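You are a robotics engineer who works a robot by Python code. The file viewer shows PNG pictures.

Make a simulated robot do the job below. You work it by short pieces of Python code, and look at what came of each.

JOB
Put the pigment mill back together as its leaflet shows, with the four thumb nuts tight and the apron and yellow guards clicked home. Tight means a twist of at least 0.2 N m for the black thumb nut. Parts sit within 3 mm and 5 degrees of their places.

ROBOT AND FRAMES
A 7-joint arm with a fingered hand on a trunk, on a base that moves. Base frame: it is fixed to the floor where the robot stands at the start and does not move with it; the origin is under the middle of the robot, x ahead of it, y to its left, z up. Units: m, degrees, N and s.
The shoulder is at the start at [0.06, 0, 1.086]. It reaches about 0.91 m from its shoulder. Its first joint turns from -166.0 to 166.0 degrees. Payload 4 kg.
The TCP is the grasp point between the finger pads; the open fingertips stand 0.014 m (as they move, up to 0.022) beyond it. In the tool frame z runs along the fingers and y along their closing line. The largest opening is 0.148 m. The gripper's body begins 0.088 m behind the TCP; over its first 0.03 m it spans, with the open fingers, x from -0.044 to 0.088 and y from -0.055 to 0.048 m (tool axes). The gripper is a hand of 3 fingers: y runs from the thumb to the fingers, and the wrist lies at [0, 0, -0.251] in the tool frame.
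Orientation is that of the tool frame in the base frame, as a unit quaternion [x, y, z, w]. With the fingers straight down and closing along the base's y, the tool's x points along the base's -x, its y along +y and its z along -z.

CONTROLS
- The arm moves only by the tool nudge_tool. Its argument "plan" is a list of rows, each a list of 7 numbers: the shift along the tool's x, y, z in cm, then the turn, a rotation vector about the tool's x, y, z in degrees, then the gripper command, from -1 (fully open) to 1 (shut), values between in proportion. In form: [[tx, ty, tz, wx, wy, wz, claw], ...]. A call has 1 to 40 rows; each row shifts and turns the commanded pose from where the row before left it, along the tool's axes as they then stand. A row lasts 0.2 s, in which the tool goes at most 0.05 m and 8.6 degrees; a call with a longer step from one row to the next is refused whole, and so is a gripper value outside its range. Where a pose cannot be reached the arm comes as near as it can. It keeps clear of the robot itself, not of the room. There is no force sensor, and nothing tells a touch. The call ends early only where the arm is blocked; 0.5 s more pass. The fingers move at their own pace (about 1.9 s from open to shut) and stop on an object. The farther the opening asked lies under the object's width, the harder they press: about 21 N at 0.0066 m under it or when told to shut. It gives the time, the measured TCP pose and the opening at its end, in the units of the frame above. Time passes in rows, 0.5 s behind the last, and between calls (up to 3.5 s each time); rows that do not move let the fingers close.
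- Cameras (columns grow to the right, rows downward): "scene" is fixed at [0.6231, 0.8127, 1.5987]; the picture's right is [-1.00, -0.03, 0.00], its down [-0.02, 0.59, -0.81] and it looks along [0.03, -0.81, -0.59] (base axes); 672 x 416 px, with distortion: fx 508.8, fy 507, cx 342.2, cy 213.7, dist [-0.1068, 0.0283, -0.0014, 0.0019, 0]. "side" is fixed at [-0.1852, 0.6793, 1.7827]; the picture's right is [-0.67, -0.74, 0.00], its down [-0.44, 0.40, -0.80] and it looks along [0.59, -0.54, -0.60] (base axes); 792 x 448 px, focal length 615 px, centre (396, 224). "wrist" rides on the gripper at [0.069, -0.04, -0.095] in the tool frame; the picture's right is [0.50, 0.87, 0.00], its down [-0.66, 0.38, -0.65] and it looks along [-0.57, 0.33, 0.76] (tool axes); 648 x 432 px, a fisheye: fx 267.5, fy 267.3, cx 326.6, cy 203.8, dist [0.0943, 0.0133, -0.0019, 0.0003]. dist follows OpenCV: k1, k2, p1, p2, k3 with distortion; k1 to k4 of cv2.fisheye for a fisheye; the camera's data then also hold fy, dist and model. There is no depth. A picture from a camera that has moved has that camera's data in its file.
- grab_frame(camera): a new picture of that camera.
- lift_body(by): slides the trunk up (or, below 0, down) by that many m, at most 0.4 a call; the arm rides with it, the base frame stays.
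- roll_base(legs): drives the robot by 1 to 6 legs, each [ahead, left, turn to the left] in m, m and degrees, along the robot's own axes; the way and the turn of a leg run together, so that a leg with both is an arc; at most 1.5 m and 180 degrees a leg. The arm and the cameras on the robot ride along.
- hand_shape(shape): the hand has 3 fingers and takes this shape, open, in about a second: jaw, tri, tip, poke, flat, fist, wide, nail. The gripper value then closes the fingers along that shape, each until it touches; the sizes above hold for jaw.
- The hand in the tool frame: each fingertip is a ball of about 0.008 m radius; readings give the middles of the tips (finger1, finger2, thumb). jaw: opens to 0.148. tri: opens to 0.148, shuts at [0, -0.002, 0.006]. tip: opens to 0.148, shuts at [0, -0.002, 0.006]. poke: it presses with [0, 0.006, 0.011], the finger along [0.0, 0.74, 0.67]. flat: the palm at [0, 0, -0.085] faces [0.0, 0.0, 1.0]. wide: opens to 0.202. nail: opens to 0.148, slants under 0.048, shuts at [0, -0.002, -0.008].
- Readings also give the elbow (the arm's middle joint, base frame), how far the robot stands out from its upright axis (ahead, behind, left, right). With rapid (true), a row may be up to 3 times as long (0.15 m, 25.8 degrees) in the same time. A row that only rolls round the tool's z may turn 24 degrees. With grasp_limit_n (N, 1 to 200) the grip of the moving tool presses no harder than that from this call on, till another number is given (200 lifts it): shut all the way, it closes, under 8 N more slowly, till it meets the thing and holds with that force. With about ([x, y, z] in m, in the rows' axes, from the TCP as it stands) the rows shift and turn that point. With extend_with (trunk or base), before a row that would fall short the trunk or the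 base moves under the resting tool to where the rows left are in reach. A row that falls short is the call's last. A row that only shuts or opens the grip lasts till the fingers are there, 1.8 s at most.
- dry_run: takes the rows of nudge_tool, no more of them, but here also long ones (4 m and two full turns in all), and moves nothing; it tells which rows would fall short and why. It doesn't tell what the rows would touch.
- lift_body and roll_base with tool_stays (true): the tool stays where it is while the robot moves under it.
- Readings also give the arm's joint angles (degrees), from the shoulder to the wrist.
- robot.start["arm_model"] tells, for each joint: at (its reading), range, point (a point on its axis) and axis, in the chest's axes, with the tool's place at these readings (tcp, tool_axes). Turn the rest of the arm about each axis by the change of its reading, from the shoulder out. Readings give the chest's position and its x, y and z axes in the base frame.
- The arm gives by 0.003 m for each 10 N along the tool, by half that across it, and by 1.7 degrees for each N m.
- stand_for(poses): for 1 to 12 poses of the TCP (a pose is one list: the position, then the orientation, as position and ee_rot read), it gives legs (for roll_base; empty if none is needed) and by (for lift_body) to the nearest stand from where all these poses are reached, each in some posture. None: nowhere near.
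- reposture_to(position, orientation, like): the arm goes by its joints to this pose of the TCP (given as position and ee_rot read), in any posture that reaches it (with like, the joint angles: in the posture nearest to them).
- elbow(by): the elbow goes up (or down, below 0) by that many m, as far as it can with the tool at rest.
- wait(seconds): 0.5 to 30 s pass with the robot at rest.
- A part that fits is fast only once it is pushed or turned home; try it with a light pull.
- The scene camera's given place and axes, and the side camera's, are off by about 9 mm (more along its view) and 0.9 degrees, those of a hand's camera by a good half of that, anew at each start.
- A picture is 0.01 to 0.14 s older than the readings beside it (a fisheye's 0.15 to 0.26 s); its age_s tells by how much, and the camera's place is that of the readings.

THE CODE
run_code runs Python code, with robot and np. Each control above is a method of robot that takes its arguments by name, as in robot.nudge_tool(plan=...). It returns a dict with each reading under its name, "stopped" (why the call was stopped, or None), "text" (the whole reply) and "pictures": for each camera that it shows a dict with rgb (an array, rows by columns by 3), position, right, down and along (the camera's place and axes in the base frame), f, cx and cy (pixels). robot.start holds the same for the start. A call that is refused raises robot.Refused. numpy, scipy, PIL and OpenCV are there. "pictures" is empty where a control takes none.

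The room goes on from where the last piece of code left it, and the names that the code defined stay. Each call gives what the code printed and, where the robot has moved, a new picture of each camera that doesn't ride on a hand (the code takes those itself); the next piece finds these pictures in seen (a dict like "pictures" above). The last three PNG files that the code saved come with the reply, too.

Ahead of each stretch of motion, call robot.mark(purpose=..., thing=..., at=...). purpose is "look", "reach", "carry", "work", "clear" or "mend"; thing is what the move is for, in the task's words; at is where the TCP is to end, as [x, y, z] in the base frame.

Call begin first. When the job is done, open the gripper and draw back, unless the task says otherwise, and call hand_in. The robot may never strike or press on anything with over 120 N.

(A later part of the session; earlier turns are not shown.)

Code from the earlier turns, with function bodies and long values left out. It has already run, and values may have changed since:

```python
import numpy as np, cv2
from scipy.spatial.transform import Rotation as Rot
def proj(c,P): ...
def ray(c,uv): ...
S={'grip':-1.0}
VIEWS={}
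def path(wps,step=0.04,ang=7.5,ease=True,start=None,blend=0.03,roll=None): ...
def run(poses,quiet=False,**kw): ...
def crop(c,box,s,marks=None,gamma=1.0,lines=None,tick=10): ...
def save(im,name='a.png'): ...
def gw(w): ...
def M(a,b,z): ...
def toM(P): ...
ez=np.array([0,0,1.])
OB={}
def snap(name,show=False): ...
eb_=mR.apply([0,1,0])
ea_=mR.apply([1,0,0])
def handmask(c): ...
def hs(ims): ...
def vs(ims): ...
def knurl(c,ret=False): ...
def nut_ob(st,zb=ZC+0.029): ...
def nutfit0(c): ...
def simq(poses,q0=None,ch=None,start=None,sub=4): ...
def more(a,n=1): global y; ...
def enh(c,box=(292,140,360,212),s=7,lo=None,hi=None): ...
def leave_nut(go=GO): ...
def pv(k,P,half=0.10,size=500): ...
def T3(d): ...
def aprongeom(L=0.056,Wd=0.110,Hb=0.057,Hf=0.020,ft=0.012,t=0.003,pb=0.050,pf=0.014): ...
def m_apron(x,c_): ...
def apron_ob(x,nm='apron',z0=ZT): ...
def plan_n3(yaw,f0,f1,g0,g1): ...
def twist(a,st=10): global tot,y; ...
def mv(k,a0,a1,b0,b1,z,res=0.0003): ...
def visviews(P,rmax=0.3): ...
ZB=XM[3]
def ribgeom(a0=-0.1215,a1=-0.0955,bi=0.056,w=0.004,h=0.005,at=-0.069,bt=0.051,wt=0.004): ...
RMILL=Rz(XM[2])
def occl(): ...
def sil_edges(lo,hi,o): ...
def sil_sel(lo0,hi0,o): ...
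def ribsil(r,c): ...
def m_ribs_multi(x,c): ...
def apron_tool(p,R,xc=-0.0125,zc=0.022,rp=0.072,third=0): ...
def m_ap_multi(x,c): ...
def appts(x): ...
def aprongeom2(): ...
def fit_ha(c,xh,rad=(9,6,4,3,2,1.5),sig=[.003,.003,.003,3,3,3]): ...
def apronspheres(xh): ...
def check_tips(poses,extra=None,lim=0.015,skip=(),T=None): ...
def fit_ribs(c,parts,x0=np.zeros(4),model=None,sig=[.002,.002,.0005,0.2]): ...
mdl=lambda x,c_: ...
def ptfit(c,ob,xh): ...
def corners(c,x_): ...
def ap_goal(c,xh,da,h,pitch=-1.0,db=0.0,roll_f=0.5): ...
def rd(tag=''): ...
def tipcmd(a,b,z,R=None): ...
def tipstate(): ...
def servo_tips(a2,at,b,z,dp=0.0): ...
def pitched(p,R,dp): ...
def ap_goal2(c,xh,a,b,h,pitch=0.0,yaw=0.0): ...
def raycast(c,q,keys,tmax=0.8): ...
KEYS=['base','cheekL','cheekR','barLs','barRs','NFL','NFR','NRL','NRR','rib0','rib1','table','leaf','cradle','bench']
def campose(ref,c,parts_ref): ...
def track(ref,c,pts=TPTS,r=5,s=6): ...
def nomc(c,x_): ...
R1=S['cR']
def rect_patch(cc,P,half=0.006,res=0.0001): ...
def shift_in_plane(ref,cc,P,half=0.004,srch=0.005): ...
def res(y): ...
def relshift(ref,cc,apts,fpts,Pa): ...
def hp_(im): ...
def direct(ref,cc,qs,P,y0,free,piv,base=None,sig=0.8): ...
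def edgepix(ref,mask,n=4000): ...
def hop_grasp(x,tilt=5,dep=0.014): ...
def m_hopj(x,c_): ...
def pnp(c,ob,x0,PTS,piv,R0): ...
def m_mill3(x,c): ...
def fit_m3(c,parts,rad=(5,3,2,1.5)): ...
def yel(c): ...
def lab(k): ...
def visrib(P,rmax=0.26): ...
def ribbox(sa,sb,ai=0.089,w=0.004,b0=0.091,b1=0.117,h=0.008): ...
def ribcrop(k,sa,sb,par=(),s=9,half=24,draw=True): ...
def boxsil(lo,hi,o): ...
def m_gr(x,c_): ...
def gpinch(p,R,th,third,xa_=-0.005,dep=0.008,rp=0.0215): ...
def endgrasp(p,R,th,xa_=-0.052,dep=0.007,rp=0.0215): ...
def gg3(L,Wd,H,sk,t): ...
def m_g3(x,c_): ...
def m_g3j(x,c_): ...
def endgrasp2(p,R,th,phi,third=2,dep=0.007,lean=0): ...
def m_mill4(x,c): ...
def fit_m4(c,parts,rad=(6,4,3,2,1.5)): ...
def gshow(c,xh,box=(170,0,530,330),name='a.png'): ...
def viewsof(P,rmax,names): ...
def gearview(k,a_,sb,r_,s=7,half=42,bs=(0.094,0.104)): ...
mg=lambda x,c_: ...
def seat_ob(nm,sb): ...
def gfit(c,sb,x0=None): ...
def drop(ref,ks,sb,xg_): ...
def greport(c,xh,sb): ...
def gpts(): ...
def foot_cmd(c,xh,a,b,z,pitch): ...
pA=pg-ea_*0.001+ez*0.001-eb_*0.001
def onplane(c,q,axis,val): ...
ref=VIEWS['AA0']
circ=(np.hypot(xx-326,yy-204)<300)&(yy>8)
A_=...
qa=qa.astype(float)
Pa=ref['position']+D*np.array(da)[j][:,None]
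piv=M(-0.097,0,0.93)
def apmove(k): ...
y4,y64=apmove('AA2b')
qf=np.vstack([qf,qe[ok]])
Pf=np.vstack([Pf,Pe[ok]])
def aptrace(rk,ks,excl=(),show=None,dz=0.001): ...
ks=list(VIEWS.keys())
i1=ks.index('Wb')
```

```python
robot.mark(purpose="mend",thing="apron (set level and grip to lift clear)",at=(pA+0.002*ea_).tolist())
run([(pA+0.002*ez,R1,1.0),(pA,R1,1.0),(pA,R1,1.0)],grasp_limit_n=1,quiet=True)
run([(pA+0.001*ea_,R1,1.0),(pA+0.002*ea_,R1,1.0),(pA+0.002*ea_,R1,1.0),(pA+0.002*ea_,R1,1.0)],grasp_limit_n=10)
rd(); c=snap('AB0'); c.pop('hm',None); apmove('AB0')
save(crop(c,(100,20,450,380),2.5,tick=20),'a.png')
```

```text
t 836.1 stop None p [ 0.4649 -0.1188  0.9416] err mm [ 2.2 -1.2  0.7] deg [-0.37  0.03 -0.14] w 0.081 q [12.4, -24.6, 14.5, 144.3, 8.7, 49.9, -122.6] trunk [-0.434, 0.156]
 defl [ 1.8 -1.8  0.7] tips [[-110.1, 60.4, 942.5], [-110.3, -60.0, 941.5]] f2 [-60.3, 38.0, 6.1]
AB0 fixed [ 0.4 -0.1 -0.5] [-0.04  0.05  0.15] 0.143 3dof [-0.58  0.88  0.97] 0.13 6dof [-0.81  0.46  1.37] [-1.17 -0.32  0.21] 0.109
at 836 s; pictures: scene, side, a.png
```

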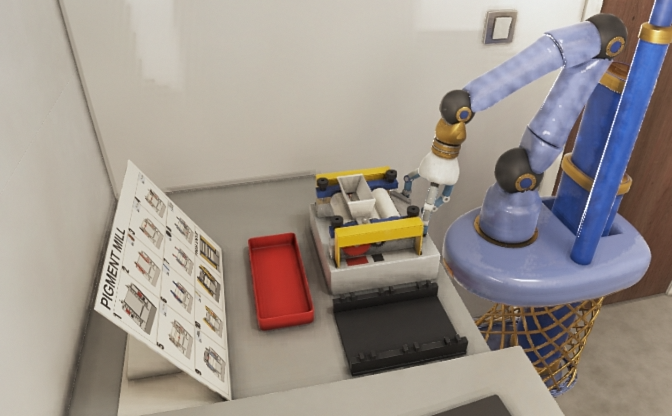

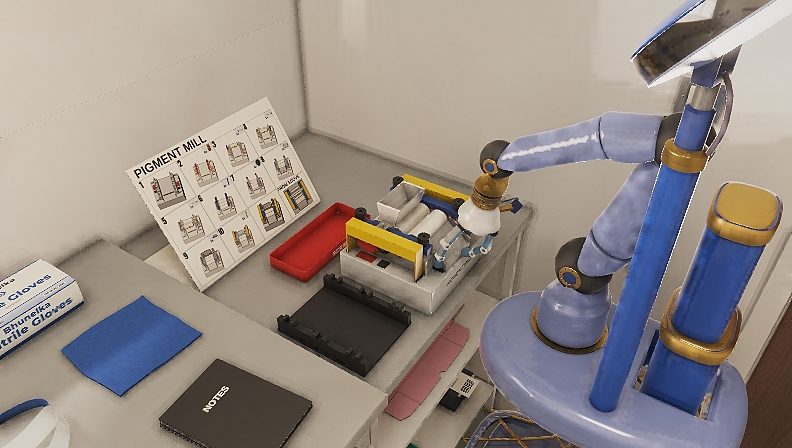

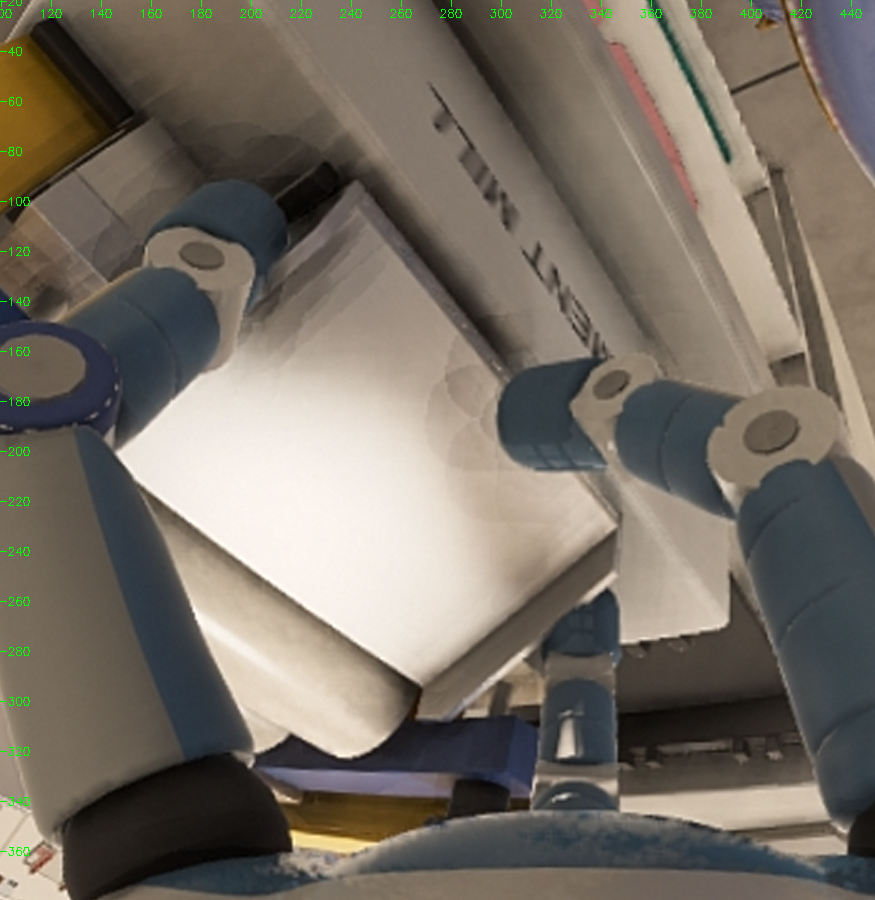

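```python
qa0,Pa0,qfA,PfA=qa.copy(),Pa.copy(),qf.copy(),Pf.copy()
def appose(k,y0=None,show=False):
    cc=VIEWS[k]; cc.pop('hm',None); hm=cv2.erode(handmask(cc).astype(np.uint8),np.ones((9,9)))
    T=lambda P,y:Rot.from_rotvec(y[3:]*0.01).apply(P-piv)+piv+y[:3]*1e-3
    def vis(P):
        q=np.round(proj(cc,P)).astype(int); ok=(q[:,0]>2)&(q[:,0]<645)&(q[:,1]>2)&(q[:,1]<429); ok[ok]=hm[q[ok,1],q[ok,0]]>0; return ok
    y6=np.zeros(6) if y0 is None else np.array(y0,float)
    am=np.zeros((432,648),np.uint8); cv2.fillConvexPoly(am,cv2.convexHull(np.round(proj(cc,T(Pa0,y6))).astype(np.int32)),1)
    f=vis(PfA); q=np.round(proj(cc,PfA)).astype(int).clip(0,[647,431]); f&=am[q[:,1],q[:,0]]==0
    y,_=direct(ref,cc,qfA[f],PfA[f],np.zeros(6),list(range(6)),piv,sig=2.5); y,e=direct(ref,cc,qfA[f],PfA[f],y,list(range(6)),piv)
    a=vis(T(Pa0,y6)); y6,_=direct(ref,cc,qa0[a],Pa0[a],y6,[0,1,2],piv,base=(y,piv),sig=2.5); y6,_=direct(ref,cc,qa0[a],Pa0[a],y6,list(range(6)),piv,base=(y,piv),sig=1.5); y6,e6=direct(ref,cc,qa0[a],Pa0[a],y6,list(range(6)),piv,base=(y,piv))
    t=RMILL.inv().apply(y6[:3]); r=np.degrees(RMILL.inv().apply(y6[3:]*0.01))
    print(k,'fixed',np.round(y[:3],1),np.round(np.degrees(y[3:]*.01),2),round(e,3),'apron',np.round(t,2),np.round(r,2),round(e6,3))
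    Cn=np.array([M(a_,b_,ZB) for a_,b_ in ((-0.125,0.0539),(-0.125,-0.0539),(-0.0965,0.0539),(-0.0965,-0.0539),(-0.069,0.0539),(-0.069,-0.0539))])
    print('  bottom shifts FL FR ML MR RL RR',np.round(RMILL.inv().apply(T(Cn,y6)-Cn)*1000,1).tolist())
    if show:
        L=[proj(cc,T(T(np.array([M(*p) for p in np.linspace(A_[a],A_[b],20)]),y6),y)) for a,b in (('rf','lf'),('lf','lr'),('lr','lrt'),('lrt','lrt2'),('lrt2','lft'),('lft','lf'),('lr','rr'),('rf','rft'))]
        save(crop(cc,(130,50,390,340),3.5,tick=20,lines=L,gamma=0.8),'a.png')
    cc['ap']=y6; return y6
yB=appose('AB0',y64*0.5,show=True)
def moved(y6,dz,da=-0.0004,db=0.0,p=None,R=None):
    """hand pose that takes the apron from y6 to level, dz over home"""
    p=S['p'] if p is None else p; R=S['R'] if R is None else R
    Rc=Rot.from_rotvec(y6[3:]*0.01).inv(); c0=piv+y6[:3]*1e-3; c1=piv+da*ea_+db*eb_+dz*ez
    return c1+Rc.apply(p-c0),Rc*R
p9,R9=moved(yB,0.009); R9c=R9*(S['R'].inv()*S['cR'])
print(np.round(toM(p9)*1000,1),np.round(toM(S['p'])*1000,1))
ps=path([(S['cp']+0.012*ez,S['cR'],1.0),(p9+0.019*ez,R9c,1.0)],step=0.012,blend=0.01); ps+=path([(p9,R9c,1.0)],step=0.012,start=ps[-1])
print(len(ps)); SK=[k for k in OB if k.startswith('apron')]
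check_tips(ps,skip=SK); Q,E,err=simq(ps); print(np.round(Q[[0,-1]]),err)
```

```text
AB0 fixed [ 0.4 -0.1 -0.5] [-0.04  0.05  0.15] 0.14 apron [-0.8   0.47  1.37] [-1.17 -0.31  0.23] 0.095
  bottom shifts FL FR ML MR RL RR [[-1.0, 0.1, 0.1], [-0.5, 0.2, 2.3], [-1.0, 0.3, 0.3], [-0.5, 0.3, 2.5], [-1.0, 0.4, 0.4], [-0.5, 0.4, 2.6]]
[-143.6   -3.   949.4] [-144.1   -2.5  941.6]
7
clearance mm {'cheekL': (5.6, 6), 'cheekR': (5.9, 5), 'barLs': (6.8, 3), 'barRs': (7.2, 3), 'NFR': (12.4, 3), 'NFL': (12.2, 3), 'rib0': (10.8, 0), 'rib1': (9.1, 0)}
[[  12.  -25.   14.  144.    9.   50. -123.]
 [  12.  -25.   12.  143.   10.   51. -125.]] 2.258520028223472e-07
at 836 s; pictures: a.png
```

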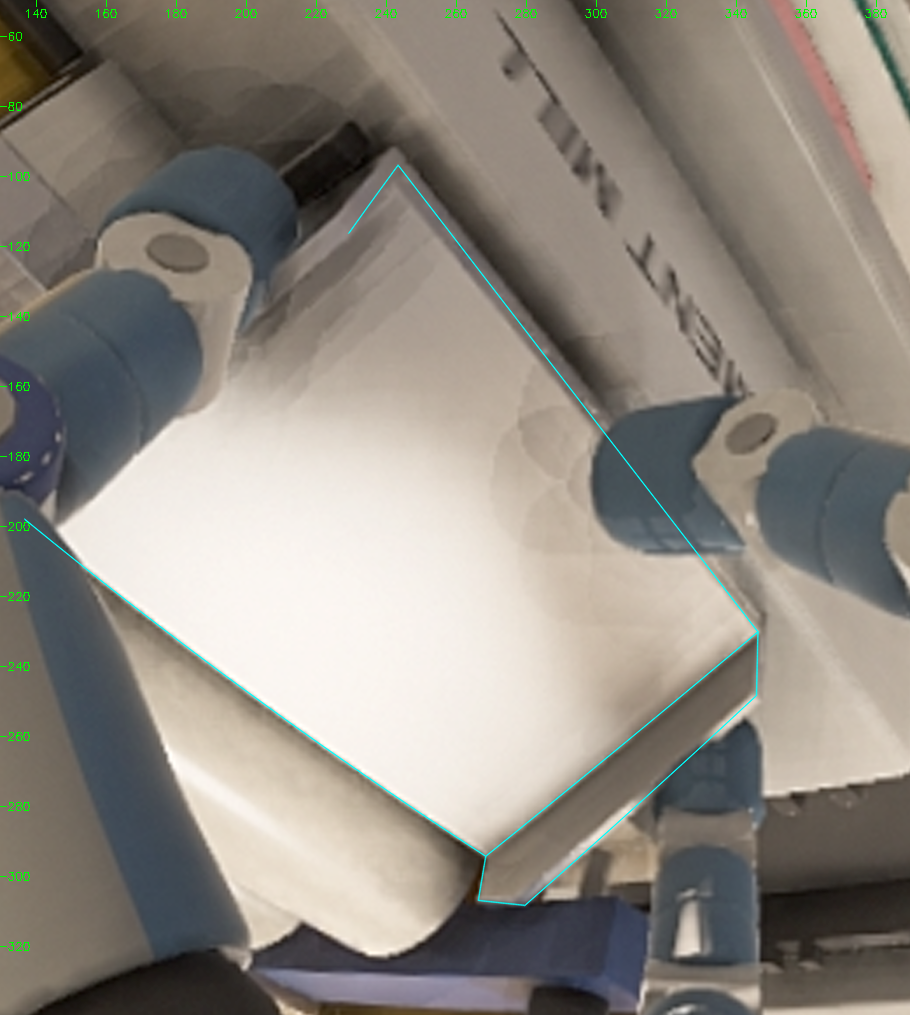

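```python
robot.mark(purpose="mend",thing="apron (lift clear and bring back over its ribs)",at=p9.tolist())
ps=path([(S['cp']+0.012*ez+0.001*ea_-0.001*eb_,S['cR'],1.0),(p9+0.019*ez,R9c,1.0)],step=0.012,blend=0.01); ps+=[ps[-1]]; ps+=path([(p9,R9c,1.0)],step=0.010,start=ps[-1])
pB,RB=S['p'].copy(),S['R']
run(ps+[ps[-1]]*2,grasp_limit_n=10); rd()
def pred(y6,pB,RB):
    dR=S['R']*RB.inv(); c=S['p']+dR.apply(piv+y6[:3]*1e-3-pB); return np.r_[(c-piv)*1e3,(dR*Rot.from_rotvec(y6[3:]*0.01)).as_rotvec()*100]
snap('AB1'); yp=pred(yB,pB,RB); print('pred',np.round(RMILL.inv().apply(yp[:3]),2)); yC=appose('AB1',yp,show=True)
```

```text
t 838.2 stop None p [ 0.4657 -0.1177  0.9494] err mm [ 0.2  1.5 -0. ] deg [-0.26  0.29 -0.19] w 0.0809 q [11.7, -24.4, 12.3, 142.7, 9.2, 51.9, -123.8] trunk [-0.434, 0.156]
 defl [ 0.6  1.3 -0. ] tips [[-110.0, 63.6, 951.8], [-111.4, -56.4, 946.4]] f2 [-60.5, 40.8, 5.6]
pred [0.18 1.34 8.81]
AB1 fixed [ 0.2  0.3 -0.5] [ 0.13 -0.12  0.04] 0.263 apron [-0.81  2.39  7.86] [0.67 4.9  0.01] 0.17
  bottom shifts FL FR ML MR RL RR [[-1.5, 2.5, 10.9], [-1.5, 2.5, 9.6], [-1.6, 2.5, 8.5], [-1.6, 2.5, 7.2], [-1.7, 2.5, 6.1], [-1.7, 2.5, 4.9]]
at 838 s; pictures: scene, side, a.png
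```

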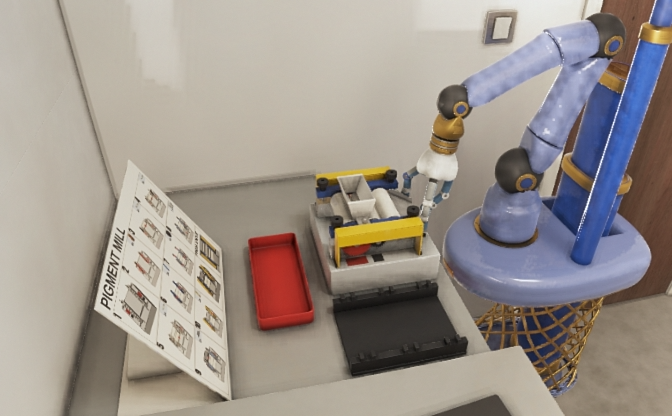

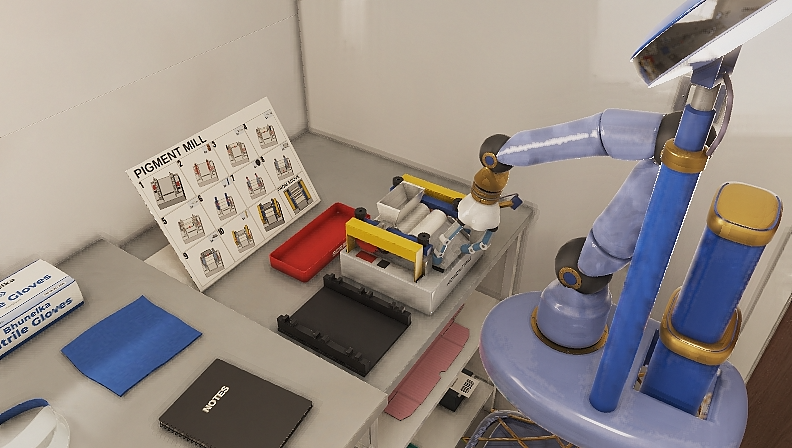

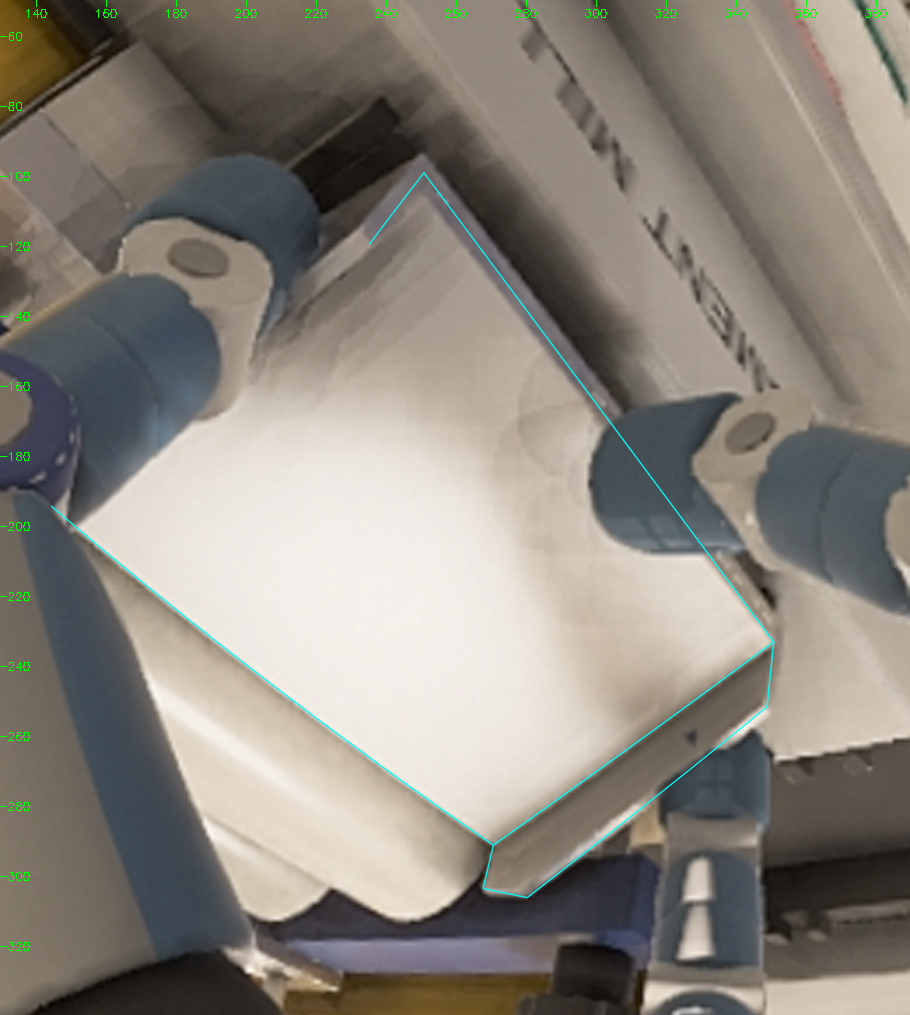

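```python
c=snap('AB1b'); yC2=appose('AB1b',yC)
print(track(VIEWS['AB1'],c,[(250,95),(351,233),(271,291),(268,303),(240,78)]))
# close fixed features only: right rib's corner, lettering, base edges, left bar
def show_fixed(k):
    cc=VIEWS[k]; A=ref['rgb']; out=[]
    for (x,y) in [(224,86),(270,67),(315,130),(386,268),(345,276),(300,310),(148,66),(112,32),(205,320)]:
        P,ok=raycast(ref,np.array([[x,y]],float),KEYS+['gR','gR_a','gR_b']); q=np.ravel(proj(cc,P[0]))
        # warp ref patch through the local plane at that depth
        g=np.array([(x+dx,y+dy) for dy in np.arange(-8,8.01,0.25) for dx in np.arange(-8,8.01,0.25)])
        a=cv2.getRectSubPix(A,(17,17),(x,y)); b=cv2.getRectSubPix(cc['rgb'],(17,17),(float(q[0]),float(q[1])))
        out.append(vs([cv2.resize((255*(i/255.)**0.7).astype(np.uint8),None,fx=12,fy=12,interpolation=cv2.INTER_CUBIC) for i in (a,b)])); 
        for yy_ in (102,306): cv2.drawMarker(out[-1],(102,yy_),(0,255,0),0,30,1)
        print((x,y),np.round(toM(P[0])*1000,1),ok)
    save(hs(out),'b.png')
show_fixed('AB1b')
```

```text
AB1b fixed [ 0.2  0.3 -0.5] [ 0.13 -0.12  0.04] 0.263 apron [-0.85  2.36  7.89] [ 0.65  4.91 -0.01] 0.17
  bottom shifts FL FR ML MR RL RR [[-1.5, 2.4, 10.9], [-1.6, 2.5, 9.7], [-1.6, 2.5, 8.5], [-1.7, 2.5, 7.3], [-1.7, 2.5, 6.1], [-1.8, 2.5, 4.9]]
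[(0.0, 0.0), (0.0, 0.0), (0.0, 0.0), (0.0, 0.0), (0.0, 0.0)]
(224, 86) [-122.3  -59.3  922.9] [ True]
(270, 67) [-131.5  -50.9  888.8] [ True]
(315, 130) [-131.5   -2.2  887.1] [ True]
(386, 268) [-131.5  122.   919. ] [ True]
(345, 276) [-92.5 121.4 920.5] [ True]
(300, 310) [-94.5  66.1 975.8] [ True]
(148, 66) [-90.9 -92.1 920.5] [ True]
(112, 32) [ -87.7 -118.   921.1] [ True]
(205, 320) [  3.8  64.  983.2] [ True]
at 838 s; pictures: b.png
```

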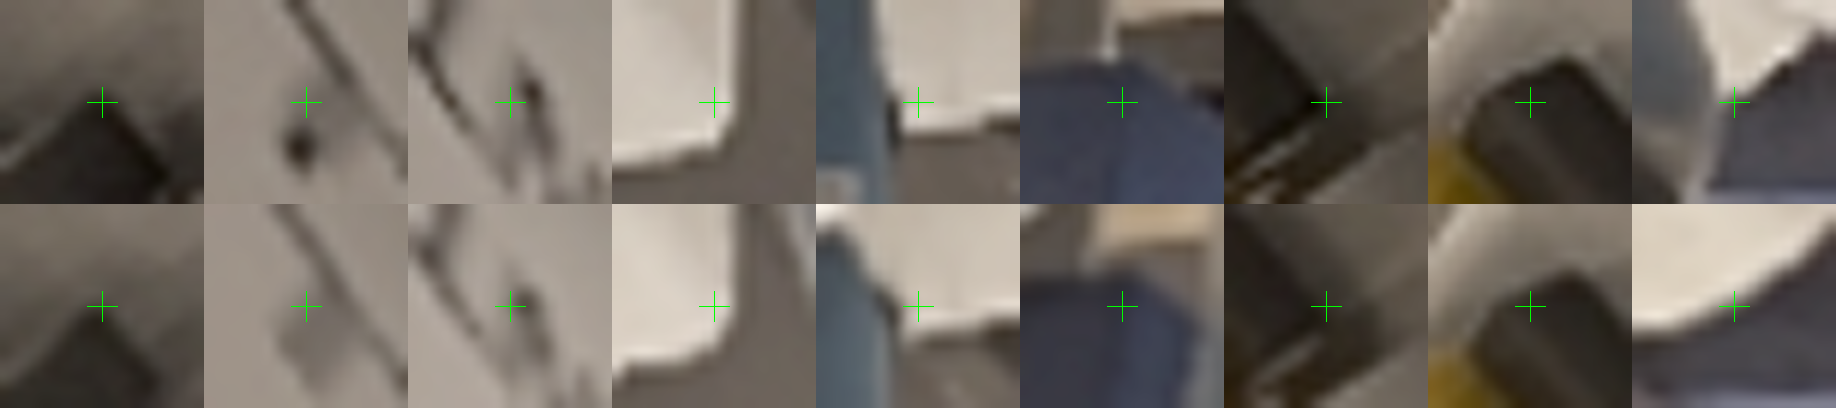

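```python
def moved2(y6,dz,da=-0.0006,db=0.0,keep_pitch=0.0):
    Rc=Rot.from_rotvec(np.radians(keep_pitch)*eb_)*Rot.from_rotvec(y6[3:]*0.01).inv(); c0=piv+y6[:3]*1e-3; c1=piv+da*ea_+db*eb_+dz*ez
    return c1+Rc.apply(S['p']-c0),Rc*S['R'],Rc*S['cR']
for kp in (0.5,1.5,2.5):
    p8,R8,R8c=moved2(yC2,0.0085,db=-0.0002,keep_pitch=kp); p0_,_,_=moved2(yC2,-0.003,keep_pitch=kp)
    ps=path([(p8,R8c,1.0),(p0_,R8c,1.0)],step=0.004,ang=2,blend=0); Q,E,err=simq(ps); print(kp,np.round(toM(p8)*1000,1),np.round(Q[-1],1),err); check_tips(ps,skip=SK)
```

```text
0.5 [-143.5   -4.1  946.5] [   9.5  -25.7   11.   147.     8.6   44.9 -123.3] 0.004705509106872479
clearance mm {'base': (5.6, 6), 'cheekL': (6.9, 0), 'cheekR': (7.7, 3), 'barLs': (9.1, 0), 'barRs': (10.9, 0), 'rib0': (3.6, 6), 'rib1': (-0.9, 6)}
1.5 [-143.4   -4.1  947.3] [  11.2  -25.7   12.1  147.     9.5   45.4 -124.4] 0.0013728328795943776
clearance mm {'base': (5.8, 5), 'cheekL': (6.8, 4), 'cheekR': (7.6, 2), 'barLs': (9.1, 0), 'barRs': (10.8, 0), 'rib0': (3.8, 5), 'rib1': (-0.7, 5)}
2.5 [-143.2   -4.1  948.1] [  11.5  -25.2   12.4  146.5    9.5   46.1 -124.4] 2.603176248973021e-07
clearance mm {'base': (6.1, 5), 'cheekL': (6.6, 2), 'cheekR': (7.4, 1), 'barLs': (9.0, 0), 'barRs': (10.7, 0), 'rib0': (4.1, 5), 'rib1': (-0.5, 5)}
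at 838 s; pictures: none, as the robot has not moved
```

```python
p8,R8,R8c=moved2(yC2,0.0085,db=-0.0002,keep_pitch=2.5)
dfl=S['p']-S['cp']
pc=p8-0.5*dfl
robot.mark(purpose="mend",thing="apron (line up over its ribs)",at=p8.tolist())
pB,RB=S['p'].copy(),S['R']
ps=path([(pc,R8c,1.0)],step=0.003,ang=1.3); run(ps+[ps[-1]]*3,grasp_limit_n=10); rd()
snap('AB2'); yp=pred(yC2,pB,RB); print('pred',np.round(RMILL.inv().apply(yp[:3]),2)); yD=appose('AB2',yp,show=True)
```

```text
t 839.5 stop None p [ 0.4663 -0.1207  0.949 ] err mm [0.3 0.2 0.8] deg [-0.18  0.44 -0.08] w 0.0809 q [11.5, -26.2, 12.1, 144.5, 9.1, 49.5, -124.0] trunk [-0.434, 0.156]
 defl [0.3 0.1 0.8] tips [[-110.5, 60.7, 952.1], [-111.3, -59.4, 947.7]] f2 [-60.5, 40.8, 5.6]
pred [-0.63 -0.68  9.26]
AB2 fixed [ 0.3 -0.  -0.2] [0.04 0.33 0.38] 0.247 apron [-0.54  0.3   7.51] [ 0.11  2.45 -0.29] 0.172
  bottom shifts FL FR ML MR RL RR [[-0.6, 0.5, 8.8], [-1.2, 0.5, 8.6], [-0.7, 0.3, 7.6], [-1.2, 0.3, 7.4], [-0.7, 0.2, 6.4], [-1.3, 0.2, 6.2]]
at 840 s; pictures: scene, side, a.png
```

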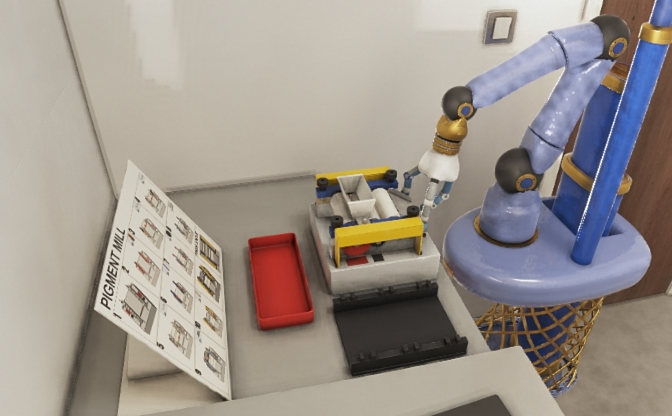

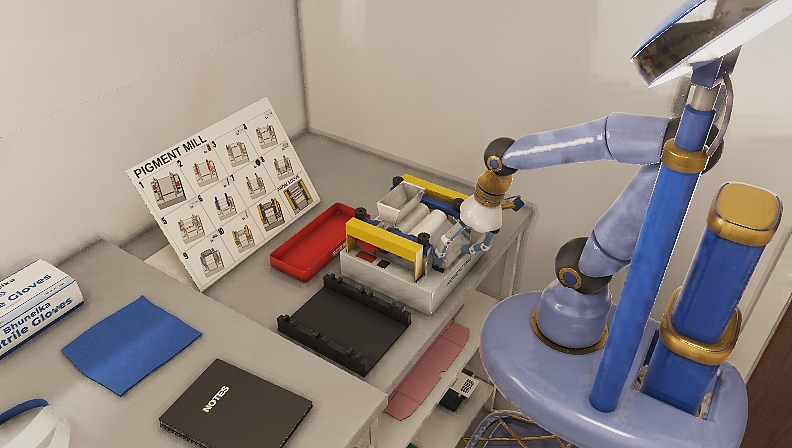

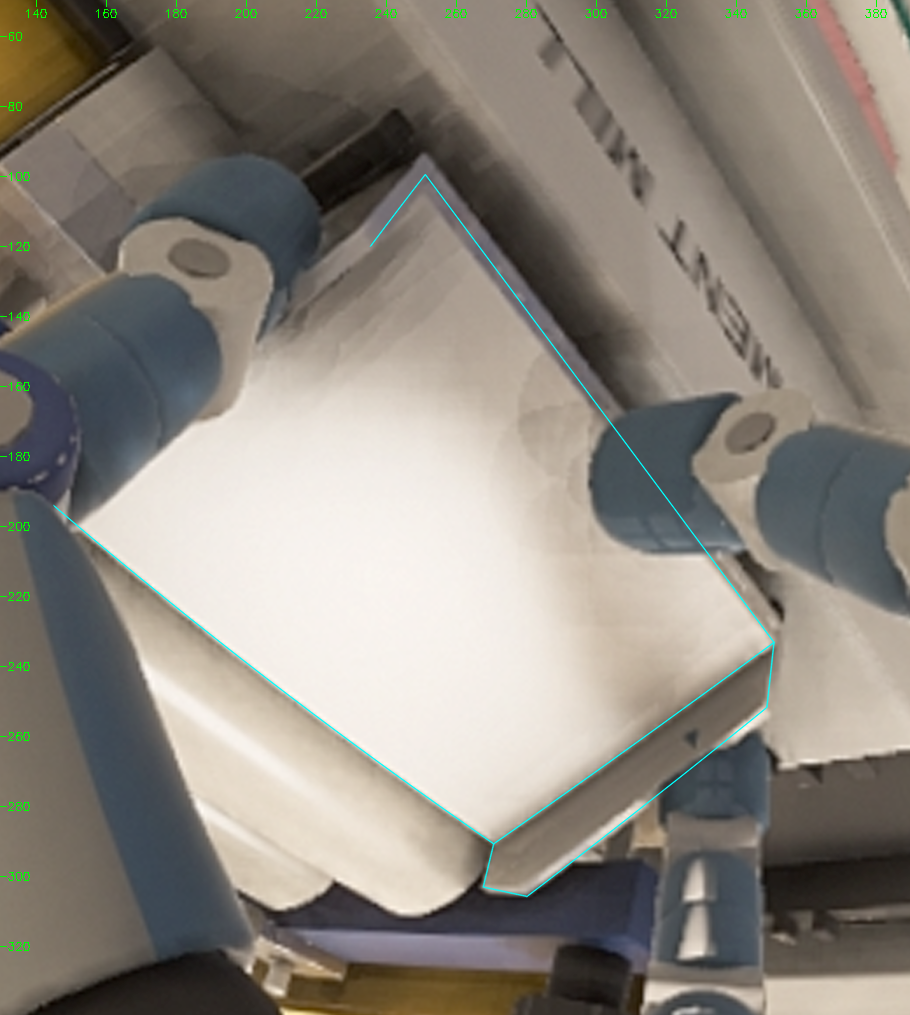

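```python
pB,RB=S['p'].copy(),S['R']; c0_=S['cp'].copy()
robot.mark(purpose="mend",thing="apron (lower between its ribs)",at=(S['p']-0.0055*ez).tolist())
ps=[(c0_-d*ez,R8c,1.0) for d in (0.002,0.004,0.0055,0.0055,0.0055,0.0055)]; run(ps,grasp_limit_n=10); rd()
snap('AB3'); yp=pred(yD,pB,RB); print('pred',np.round(RMILL.inv().apply(yp[:3]),2)); yE=appose('AB3',yp,show=True)
```

```text
t 840.8 stop None p [ 0.466  -0.1211  0.9426] err mm [-0.  -0.2 -0.1] deg [-0.18  0.44 -0.08] w 0.081 q [11.4, -25.7, 12.2, 145.3, 9.1, 48.2, -124.0] trunk [-0.434, 0.156]
 defl [-0.1 -0.2 -0.1] tips [[-109.2, 60.0, 945.0], [-111.7, -59.7, 941.3]] f2 [-61.6, 39.7, 6.7]
pred [-0.94 -0.    1.11]
AB3 fixed [ 0.2 -0.4 -0.2] [-0.02  0.07  0.02] 0.248 apron [-0.06  0.1   2.02] [ 0.15  1.16 -0.3 ] 0.106
  bottom shifts FL FR ML MR RL RR [[0.0, 0.3, 2.7], [-0.5, 0.3, 2.5], [0.0, 0.1, 2.1], [-0.5, 0.1, 1.9], [0.0, -0.0, 1.6], [-0.5, -0.0, 1.3]]
at 841 s; pictures: scene, side, a.png
```

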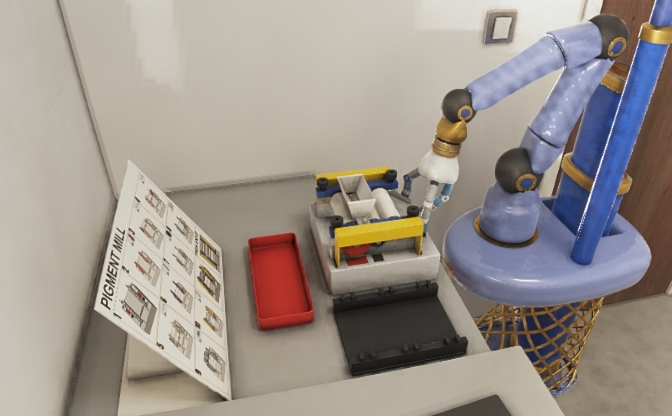

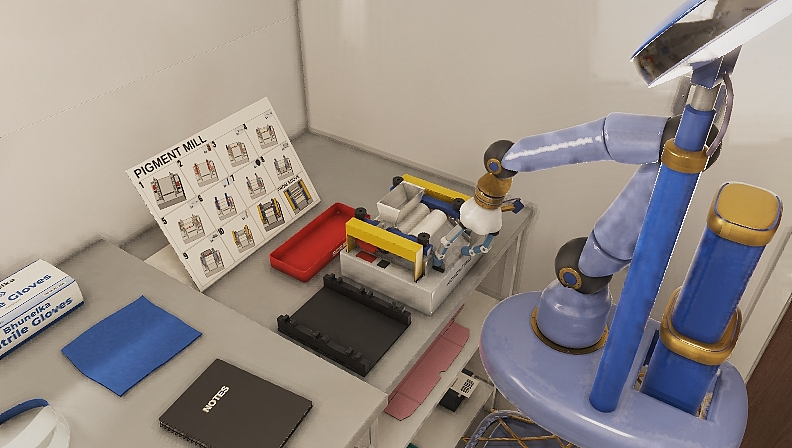

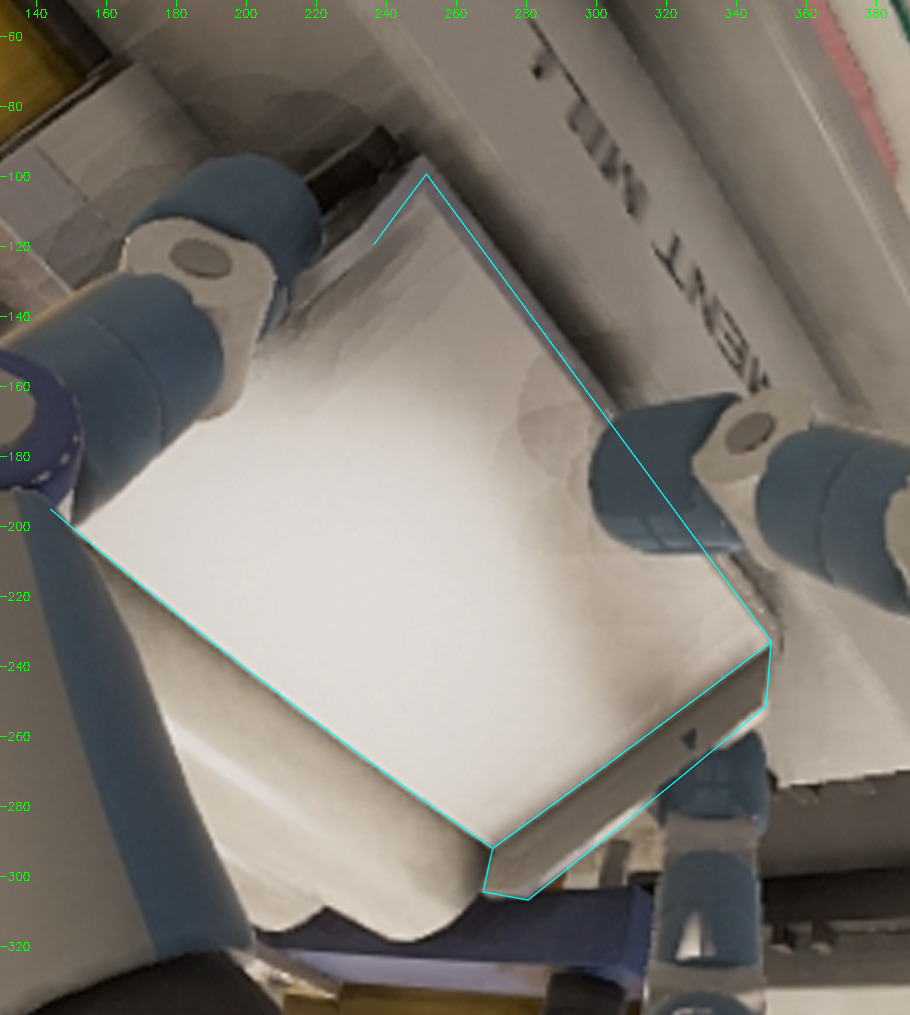

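```python
pB,RB=S['p'].copy(),S['R']; c0_=S['cp'].copy()
robot.mark(purpose="work",thing="apron (press home)",at=(S['p']-0.002*ez).tolist())
ps=[(c0_-d*ez,R8c,1.0) for d in (0.002,0.004,0.0052,0.0052,0.0052,0.0052)]; run(ps,grasp_limit_n=10); rd()
snap('AB4'); yF=appose('AB4',yE*0.3,show=True)
```

```text
t 842.1 stop None p [ 0.4671 -0.1209  0.9403] err mm [ 1.1 -0.   2.8] deg [-0.08 -0.13  0.01] w 0.081 q [11.2, -25.8, 12.2, 146.0, 9.2, 47.2, -124.0] trunk [-0.434, 0.156]
 defl [ 1.  -0.3  2.8] tips [[-108.2, 59.9, 943.0], [-110.5, -59.7, 939.4]] f2 [-61.6, 39.7, 6.7]
AB4 fixed [0.5 0.5 0. ] [-0.   -0.19 -0.04] 0.249 apron [-0.08 -0.19  0.35] [ 0.05  0.05 -0.21] 0.066
  bottom shifts FL FR ML MR RL RR [[0.1, -0.1, 0.4], [-0.3, -0.1, 0.3], [0.1, -0.2, 0.4], [-0.3, -0.2, 0.3], [0.1, -0.3, 0.4], [-0.3, -0.3, 0.3]]
at 842 s; pictures: scene, side, a.png
```

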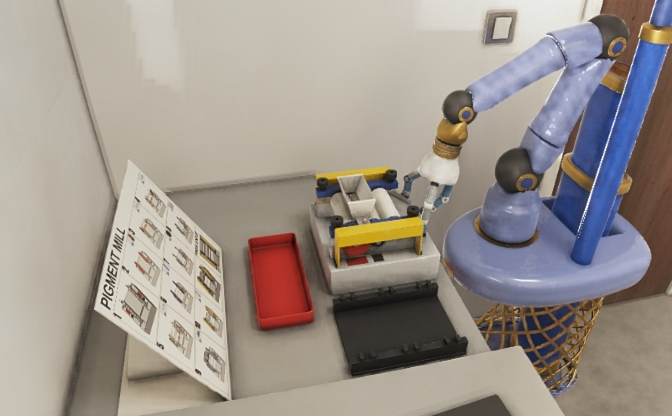

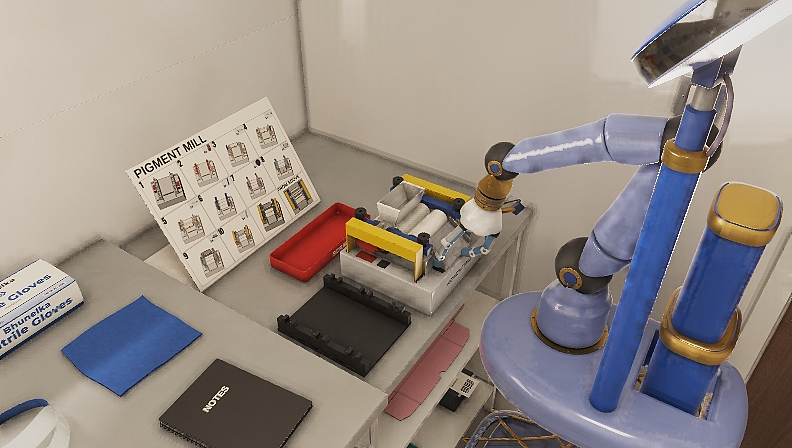

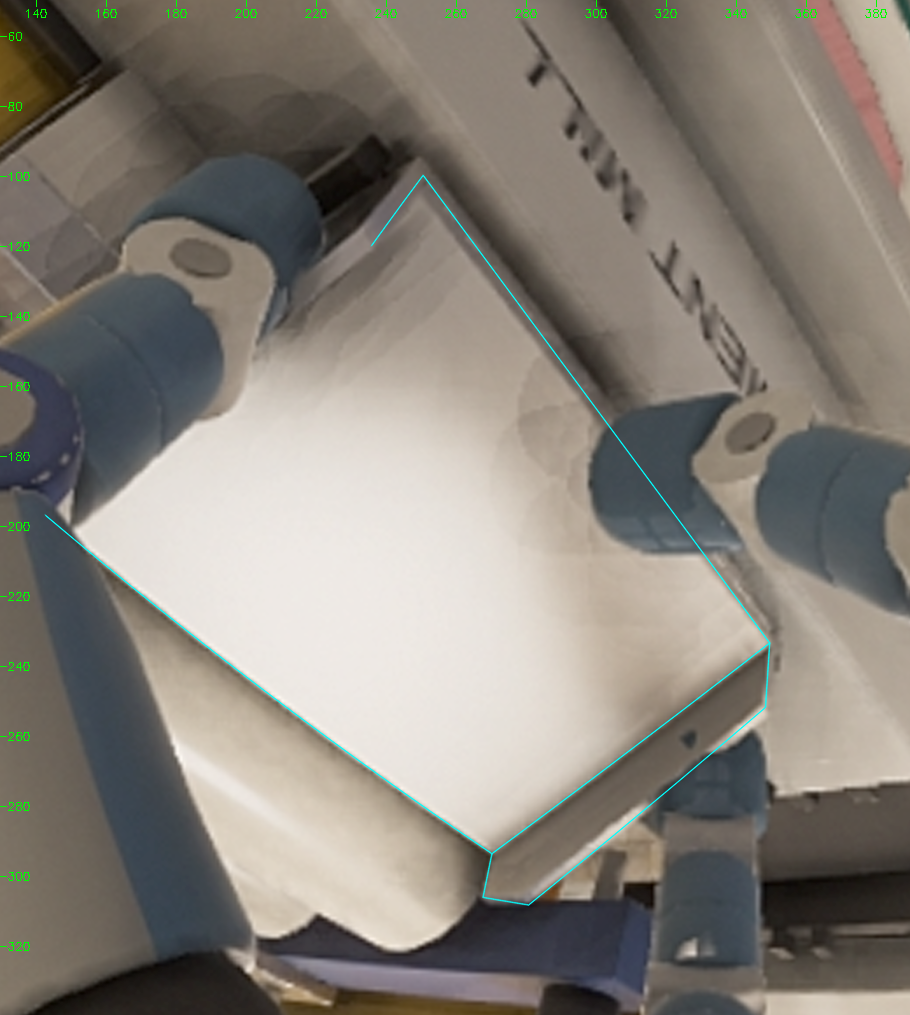

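```python
c0_=S['cp'].copy()
ps=[(c0_-0.0016*ez,R8c,1.0)]*4; run(ps,grasp_limit_n=10); rd()
snap('AB5'); yG=appose('AB5',yF,show=True); print(track(VIEWS['AB4'],VIEWS['AB5'],[(250,96),(350,233),(270,293),(268,305),(236,90),(284,68),(354,272),(310,308)]))
```

```text
t 843.0 stop None p [ 0.4671 -0.1208  0.9398] err mm [1.1 0.1 3.9] deg [ 0.02 -0.35 -0.05] w 0.081 q [11.2, -25.9, 12.2, 146.2, 9.2, 46.8, -123.9] trunk [-0.434, 0.156]
 defl [ 1.1 -0.2  3.9] tips [[-108.1, 60.0, 942.6], [-110.5, -59.7, 939.0]] f2 [-61.6, 39.7, 6.7]
AB5 fixed [ 0.6 -0.2 -0.1] [ 0.   -0.27 -0.07] 0.257 apron [-0.03 -0.21  0.28] [ 0.09  0.07 -0.23] 0.066
  bottom shifts FL FR ML MR RL RR [[0.2, -0.1, 0.4], [-0.3, -0.1, 0.2], [0.2, -0.2, 0.4], [-0.3, -0.2, 0.2], [0.2, -0.3, 0.3], [-0.3, -0.3, 0.2]]
[(-0.2, 0.0), (0.0, 0.2), (-0.2, 0.0), (-0.2, 0.2), (-0.4, 0.0), (0.0, -0.2), (0.2, 0.2), (0.0, 0.4)]
at 843 s; pictures: scene, side, a.png
```

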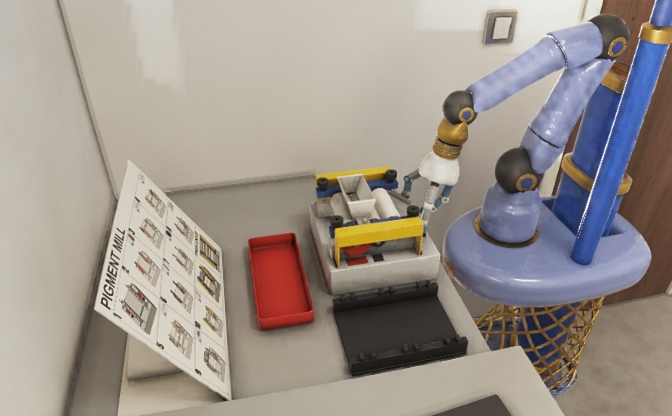

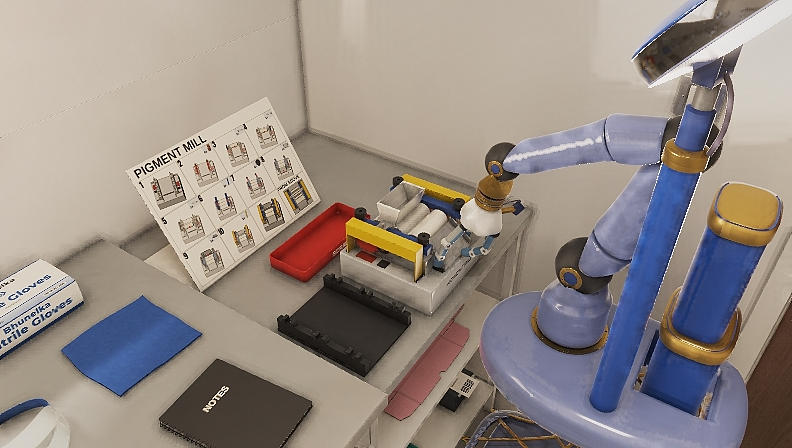

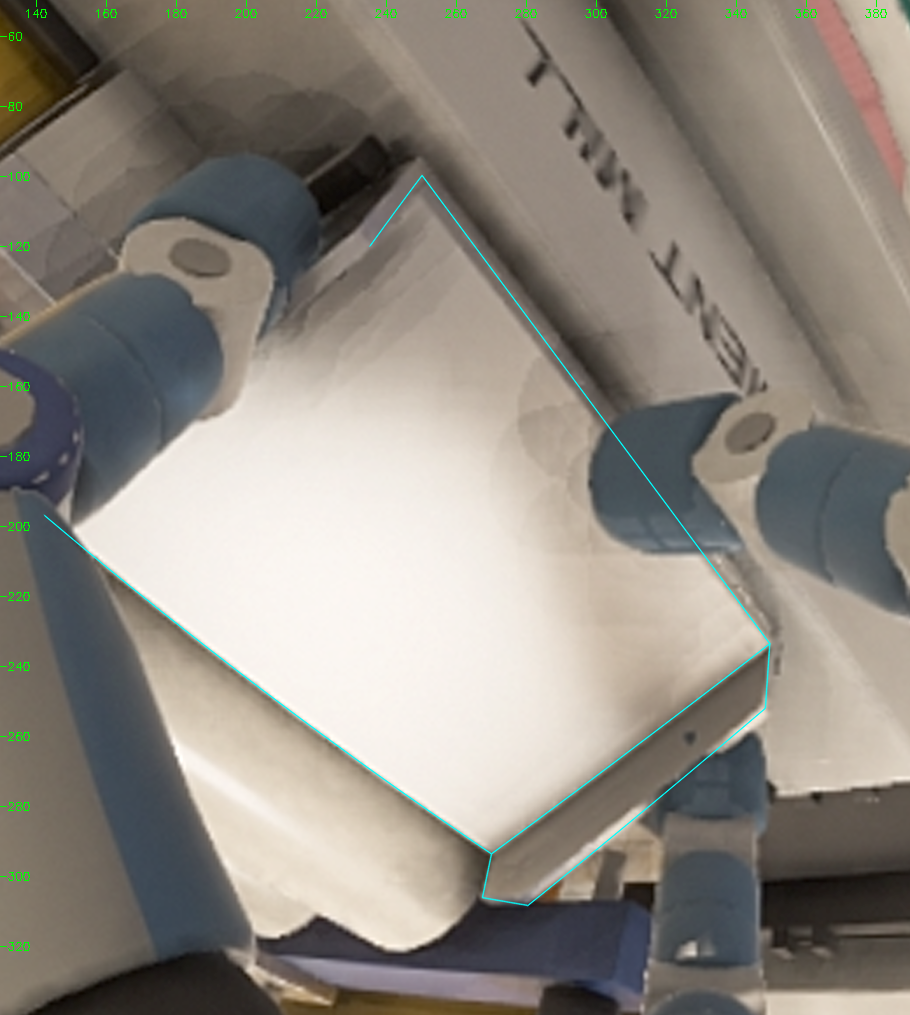

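```python
c0_=S['cp'].copy(); g_=gw(0.140)
robot.mark(purpose="clear",thing="apron (let go)",at=pA.tolist())
pc=c0_+0.003*ez+0.0005*ea_
run([(pc,R8c,1.0),(pc,R8c,1.0),(pc,R8c,g_)],grasp_limit_n=10,quiet=True); rd(); print(S['r']['opening'] if 'opening' in S['r'] else '')
ps=path([(pA,R1,g_)],step=0.004,ang=1.5); run(ps+[ps[-1]]*3); rd()
snap('AB6'); yH=appose('AB6',yG,show=True)
```

```text
defl [ 0.8  1.9 -0.3] tips [[-104.2, 62.7, 941.9], [-103.7, -68.9, 936.5]] f2 [-65.0, 38.6, 6.8]

t 846.8 stop None p [ 0.4598 -0.1167  0.9408] err mm [-0.9  1.4 -0.1] deg [ 0.1  0.1 -0.1] w 0.1401 q [11.1, -25.0, 13.5, 144.8, 8.6, 49.7, -122.2] trunk [-0.434, 0.156]
 defl [-0.5  1.6 -0.1] tips [[-109.3, 67.4, 943.0], [-109.9, -66.7, 939.7]] f2 [-66.7, 38.5, 6.4]
AB6 fixed [ 0.1 -0.1 -0.4] [0.09 0.05 0.13] 0.068 apron [ 0.35 -0.4  -0.08] [ 0.12 -0.02  0.73] 0.035
  bottom shifts FL FR ML MR RL RR [[-0.3, -0.7, 0.0], [1.0, -0.7, -0.2], [-0.3, -0.4, 0.0], [1.0, -0.4, -0.2], [-0.3, -0.0, 0.0], [1.0, -0.0, -0.2]]
at 847 s; pictures: scene, side, a.png
```

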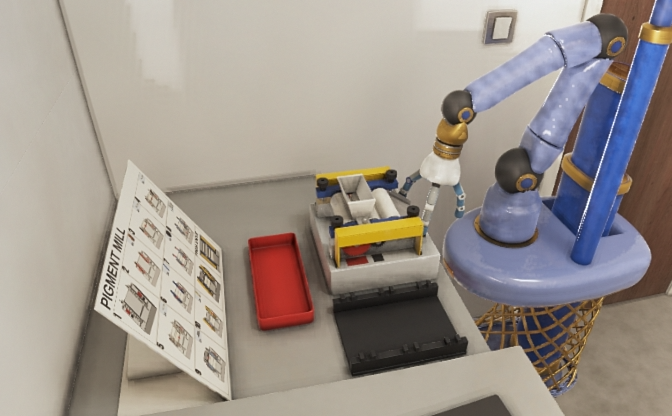

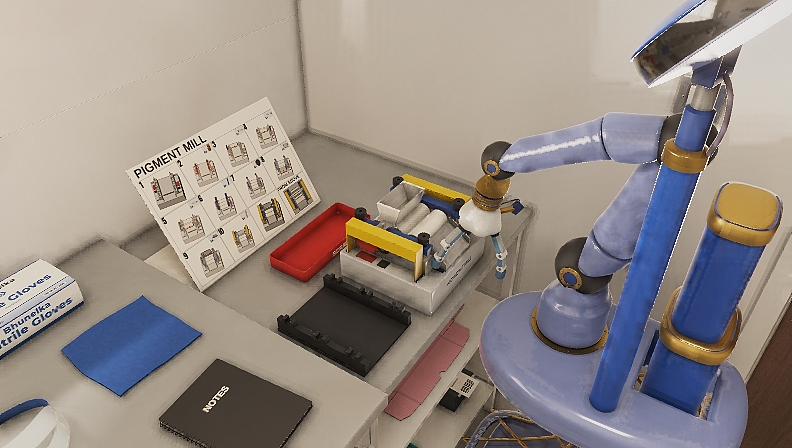

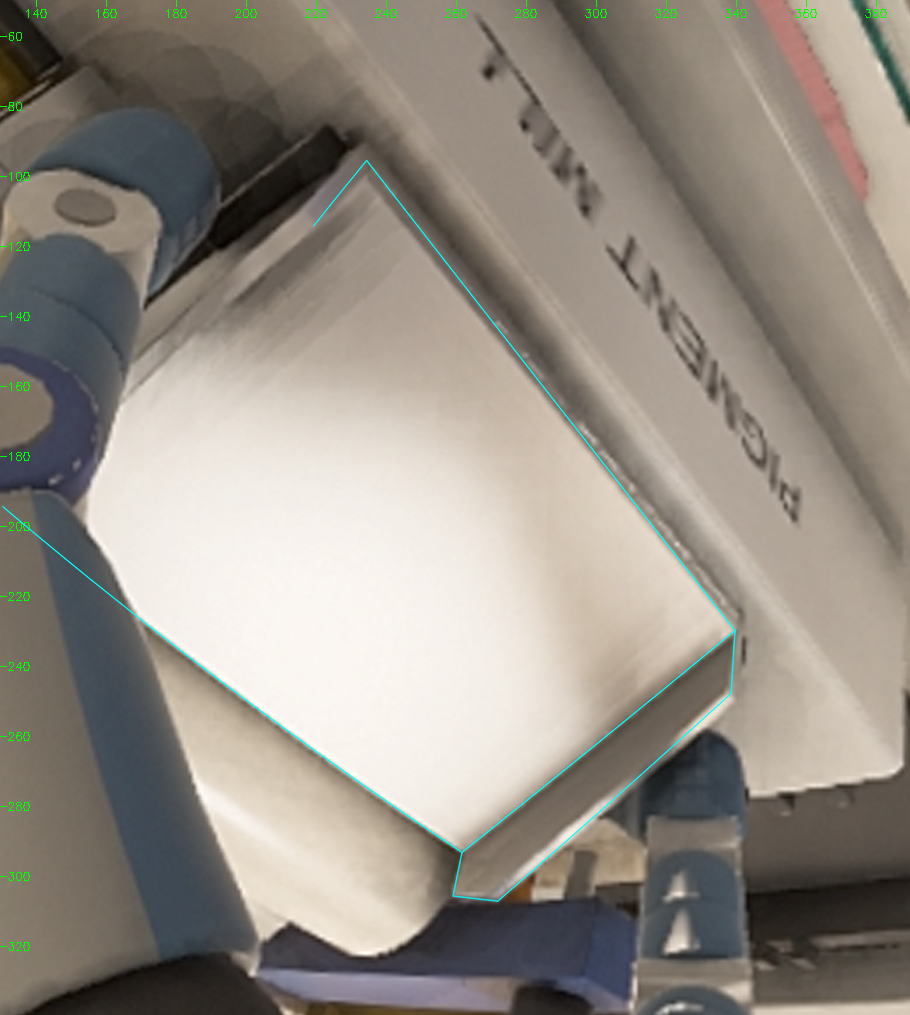

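```python
robot.mark(purpose="mend",thing="apron (grip to lift clear)",at=(pA+0.004*ea_).tolist())
pg_=pA+0.004*ea_-0.0008*eb_-0.0005*ez
run([(pA+0.001*ea_-0.0008*eb_,R1,1.0),(pA+0.003*ea_-0.0008*eb_-0.0005*ez,R1,1.0),(pg_,R1,1.0)]+[(pg_,R1,1.0)]*7,grasp_limit_n=10); rd()
snap('AC0'); yB=appose('AC0',yH,show=True)
```

```text
t 849.3 stop None p [ 0.4641 -0.1176  0.9396] err mm [-0.7  0.2 -0.8] deg [-0.07 -0.09 -0.12] w 0.1109 q [11.2, -24.1, 13.5, 144.3, 8.3, 49.3, -122.2] trunk [-0.434, 0.156]
 defl [-0.6  0.4 -0.8] tips [[-109.3, 61.6, 941.3], [-107.4, -65.4, 939.1]] f2 [-61.4, 37.1, 5.9]
AC0 fixed [-0.4 -0.1 -0.8] [-0.01  0.02  0.11] 0.079 apron [ 0.83 -0.52 -0.18] [ 0.13 -0.01  0.6 ] 0.043
  bottom shifts FL FR ML MR RL RR [[0.3, -0.8, -0.1], [1.4, -0.8, -0.3], [0.3, -0.5, -0.1], [1.4, -0.5, -0.3], [0.3, -0.2, -0.0], [1.4, -0.2, -0.3]]
at 850 s; pictures: scene, side, a.png
```

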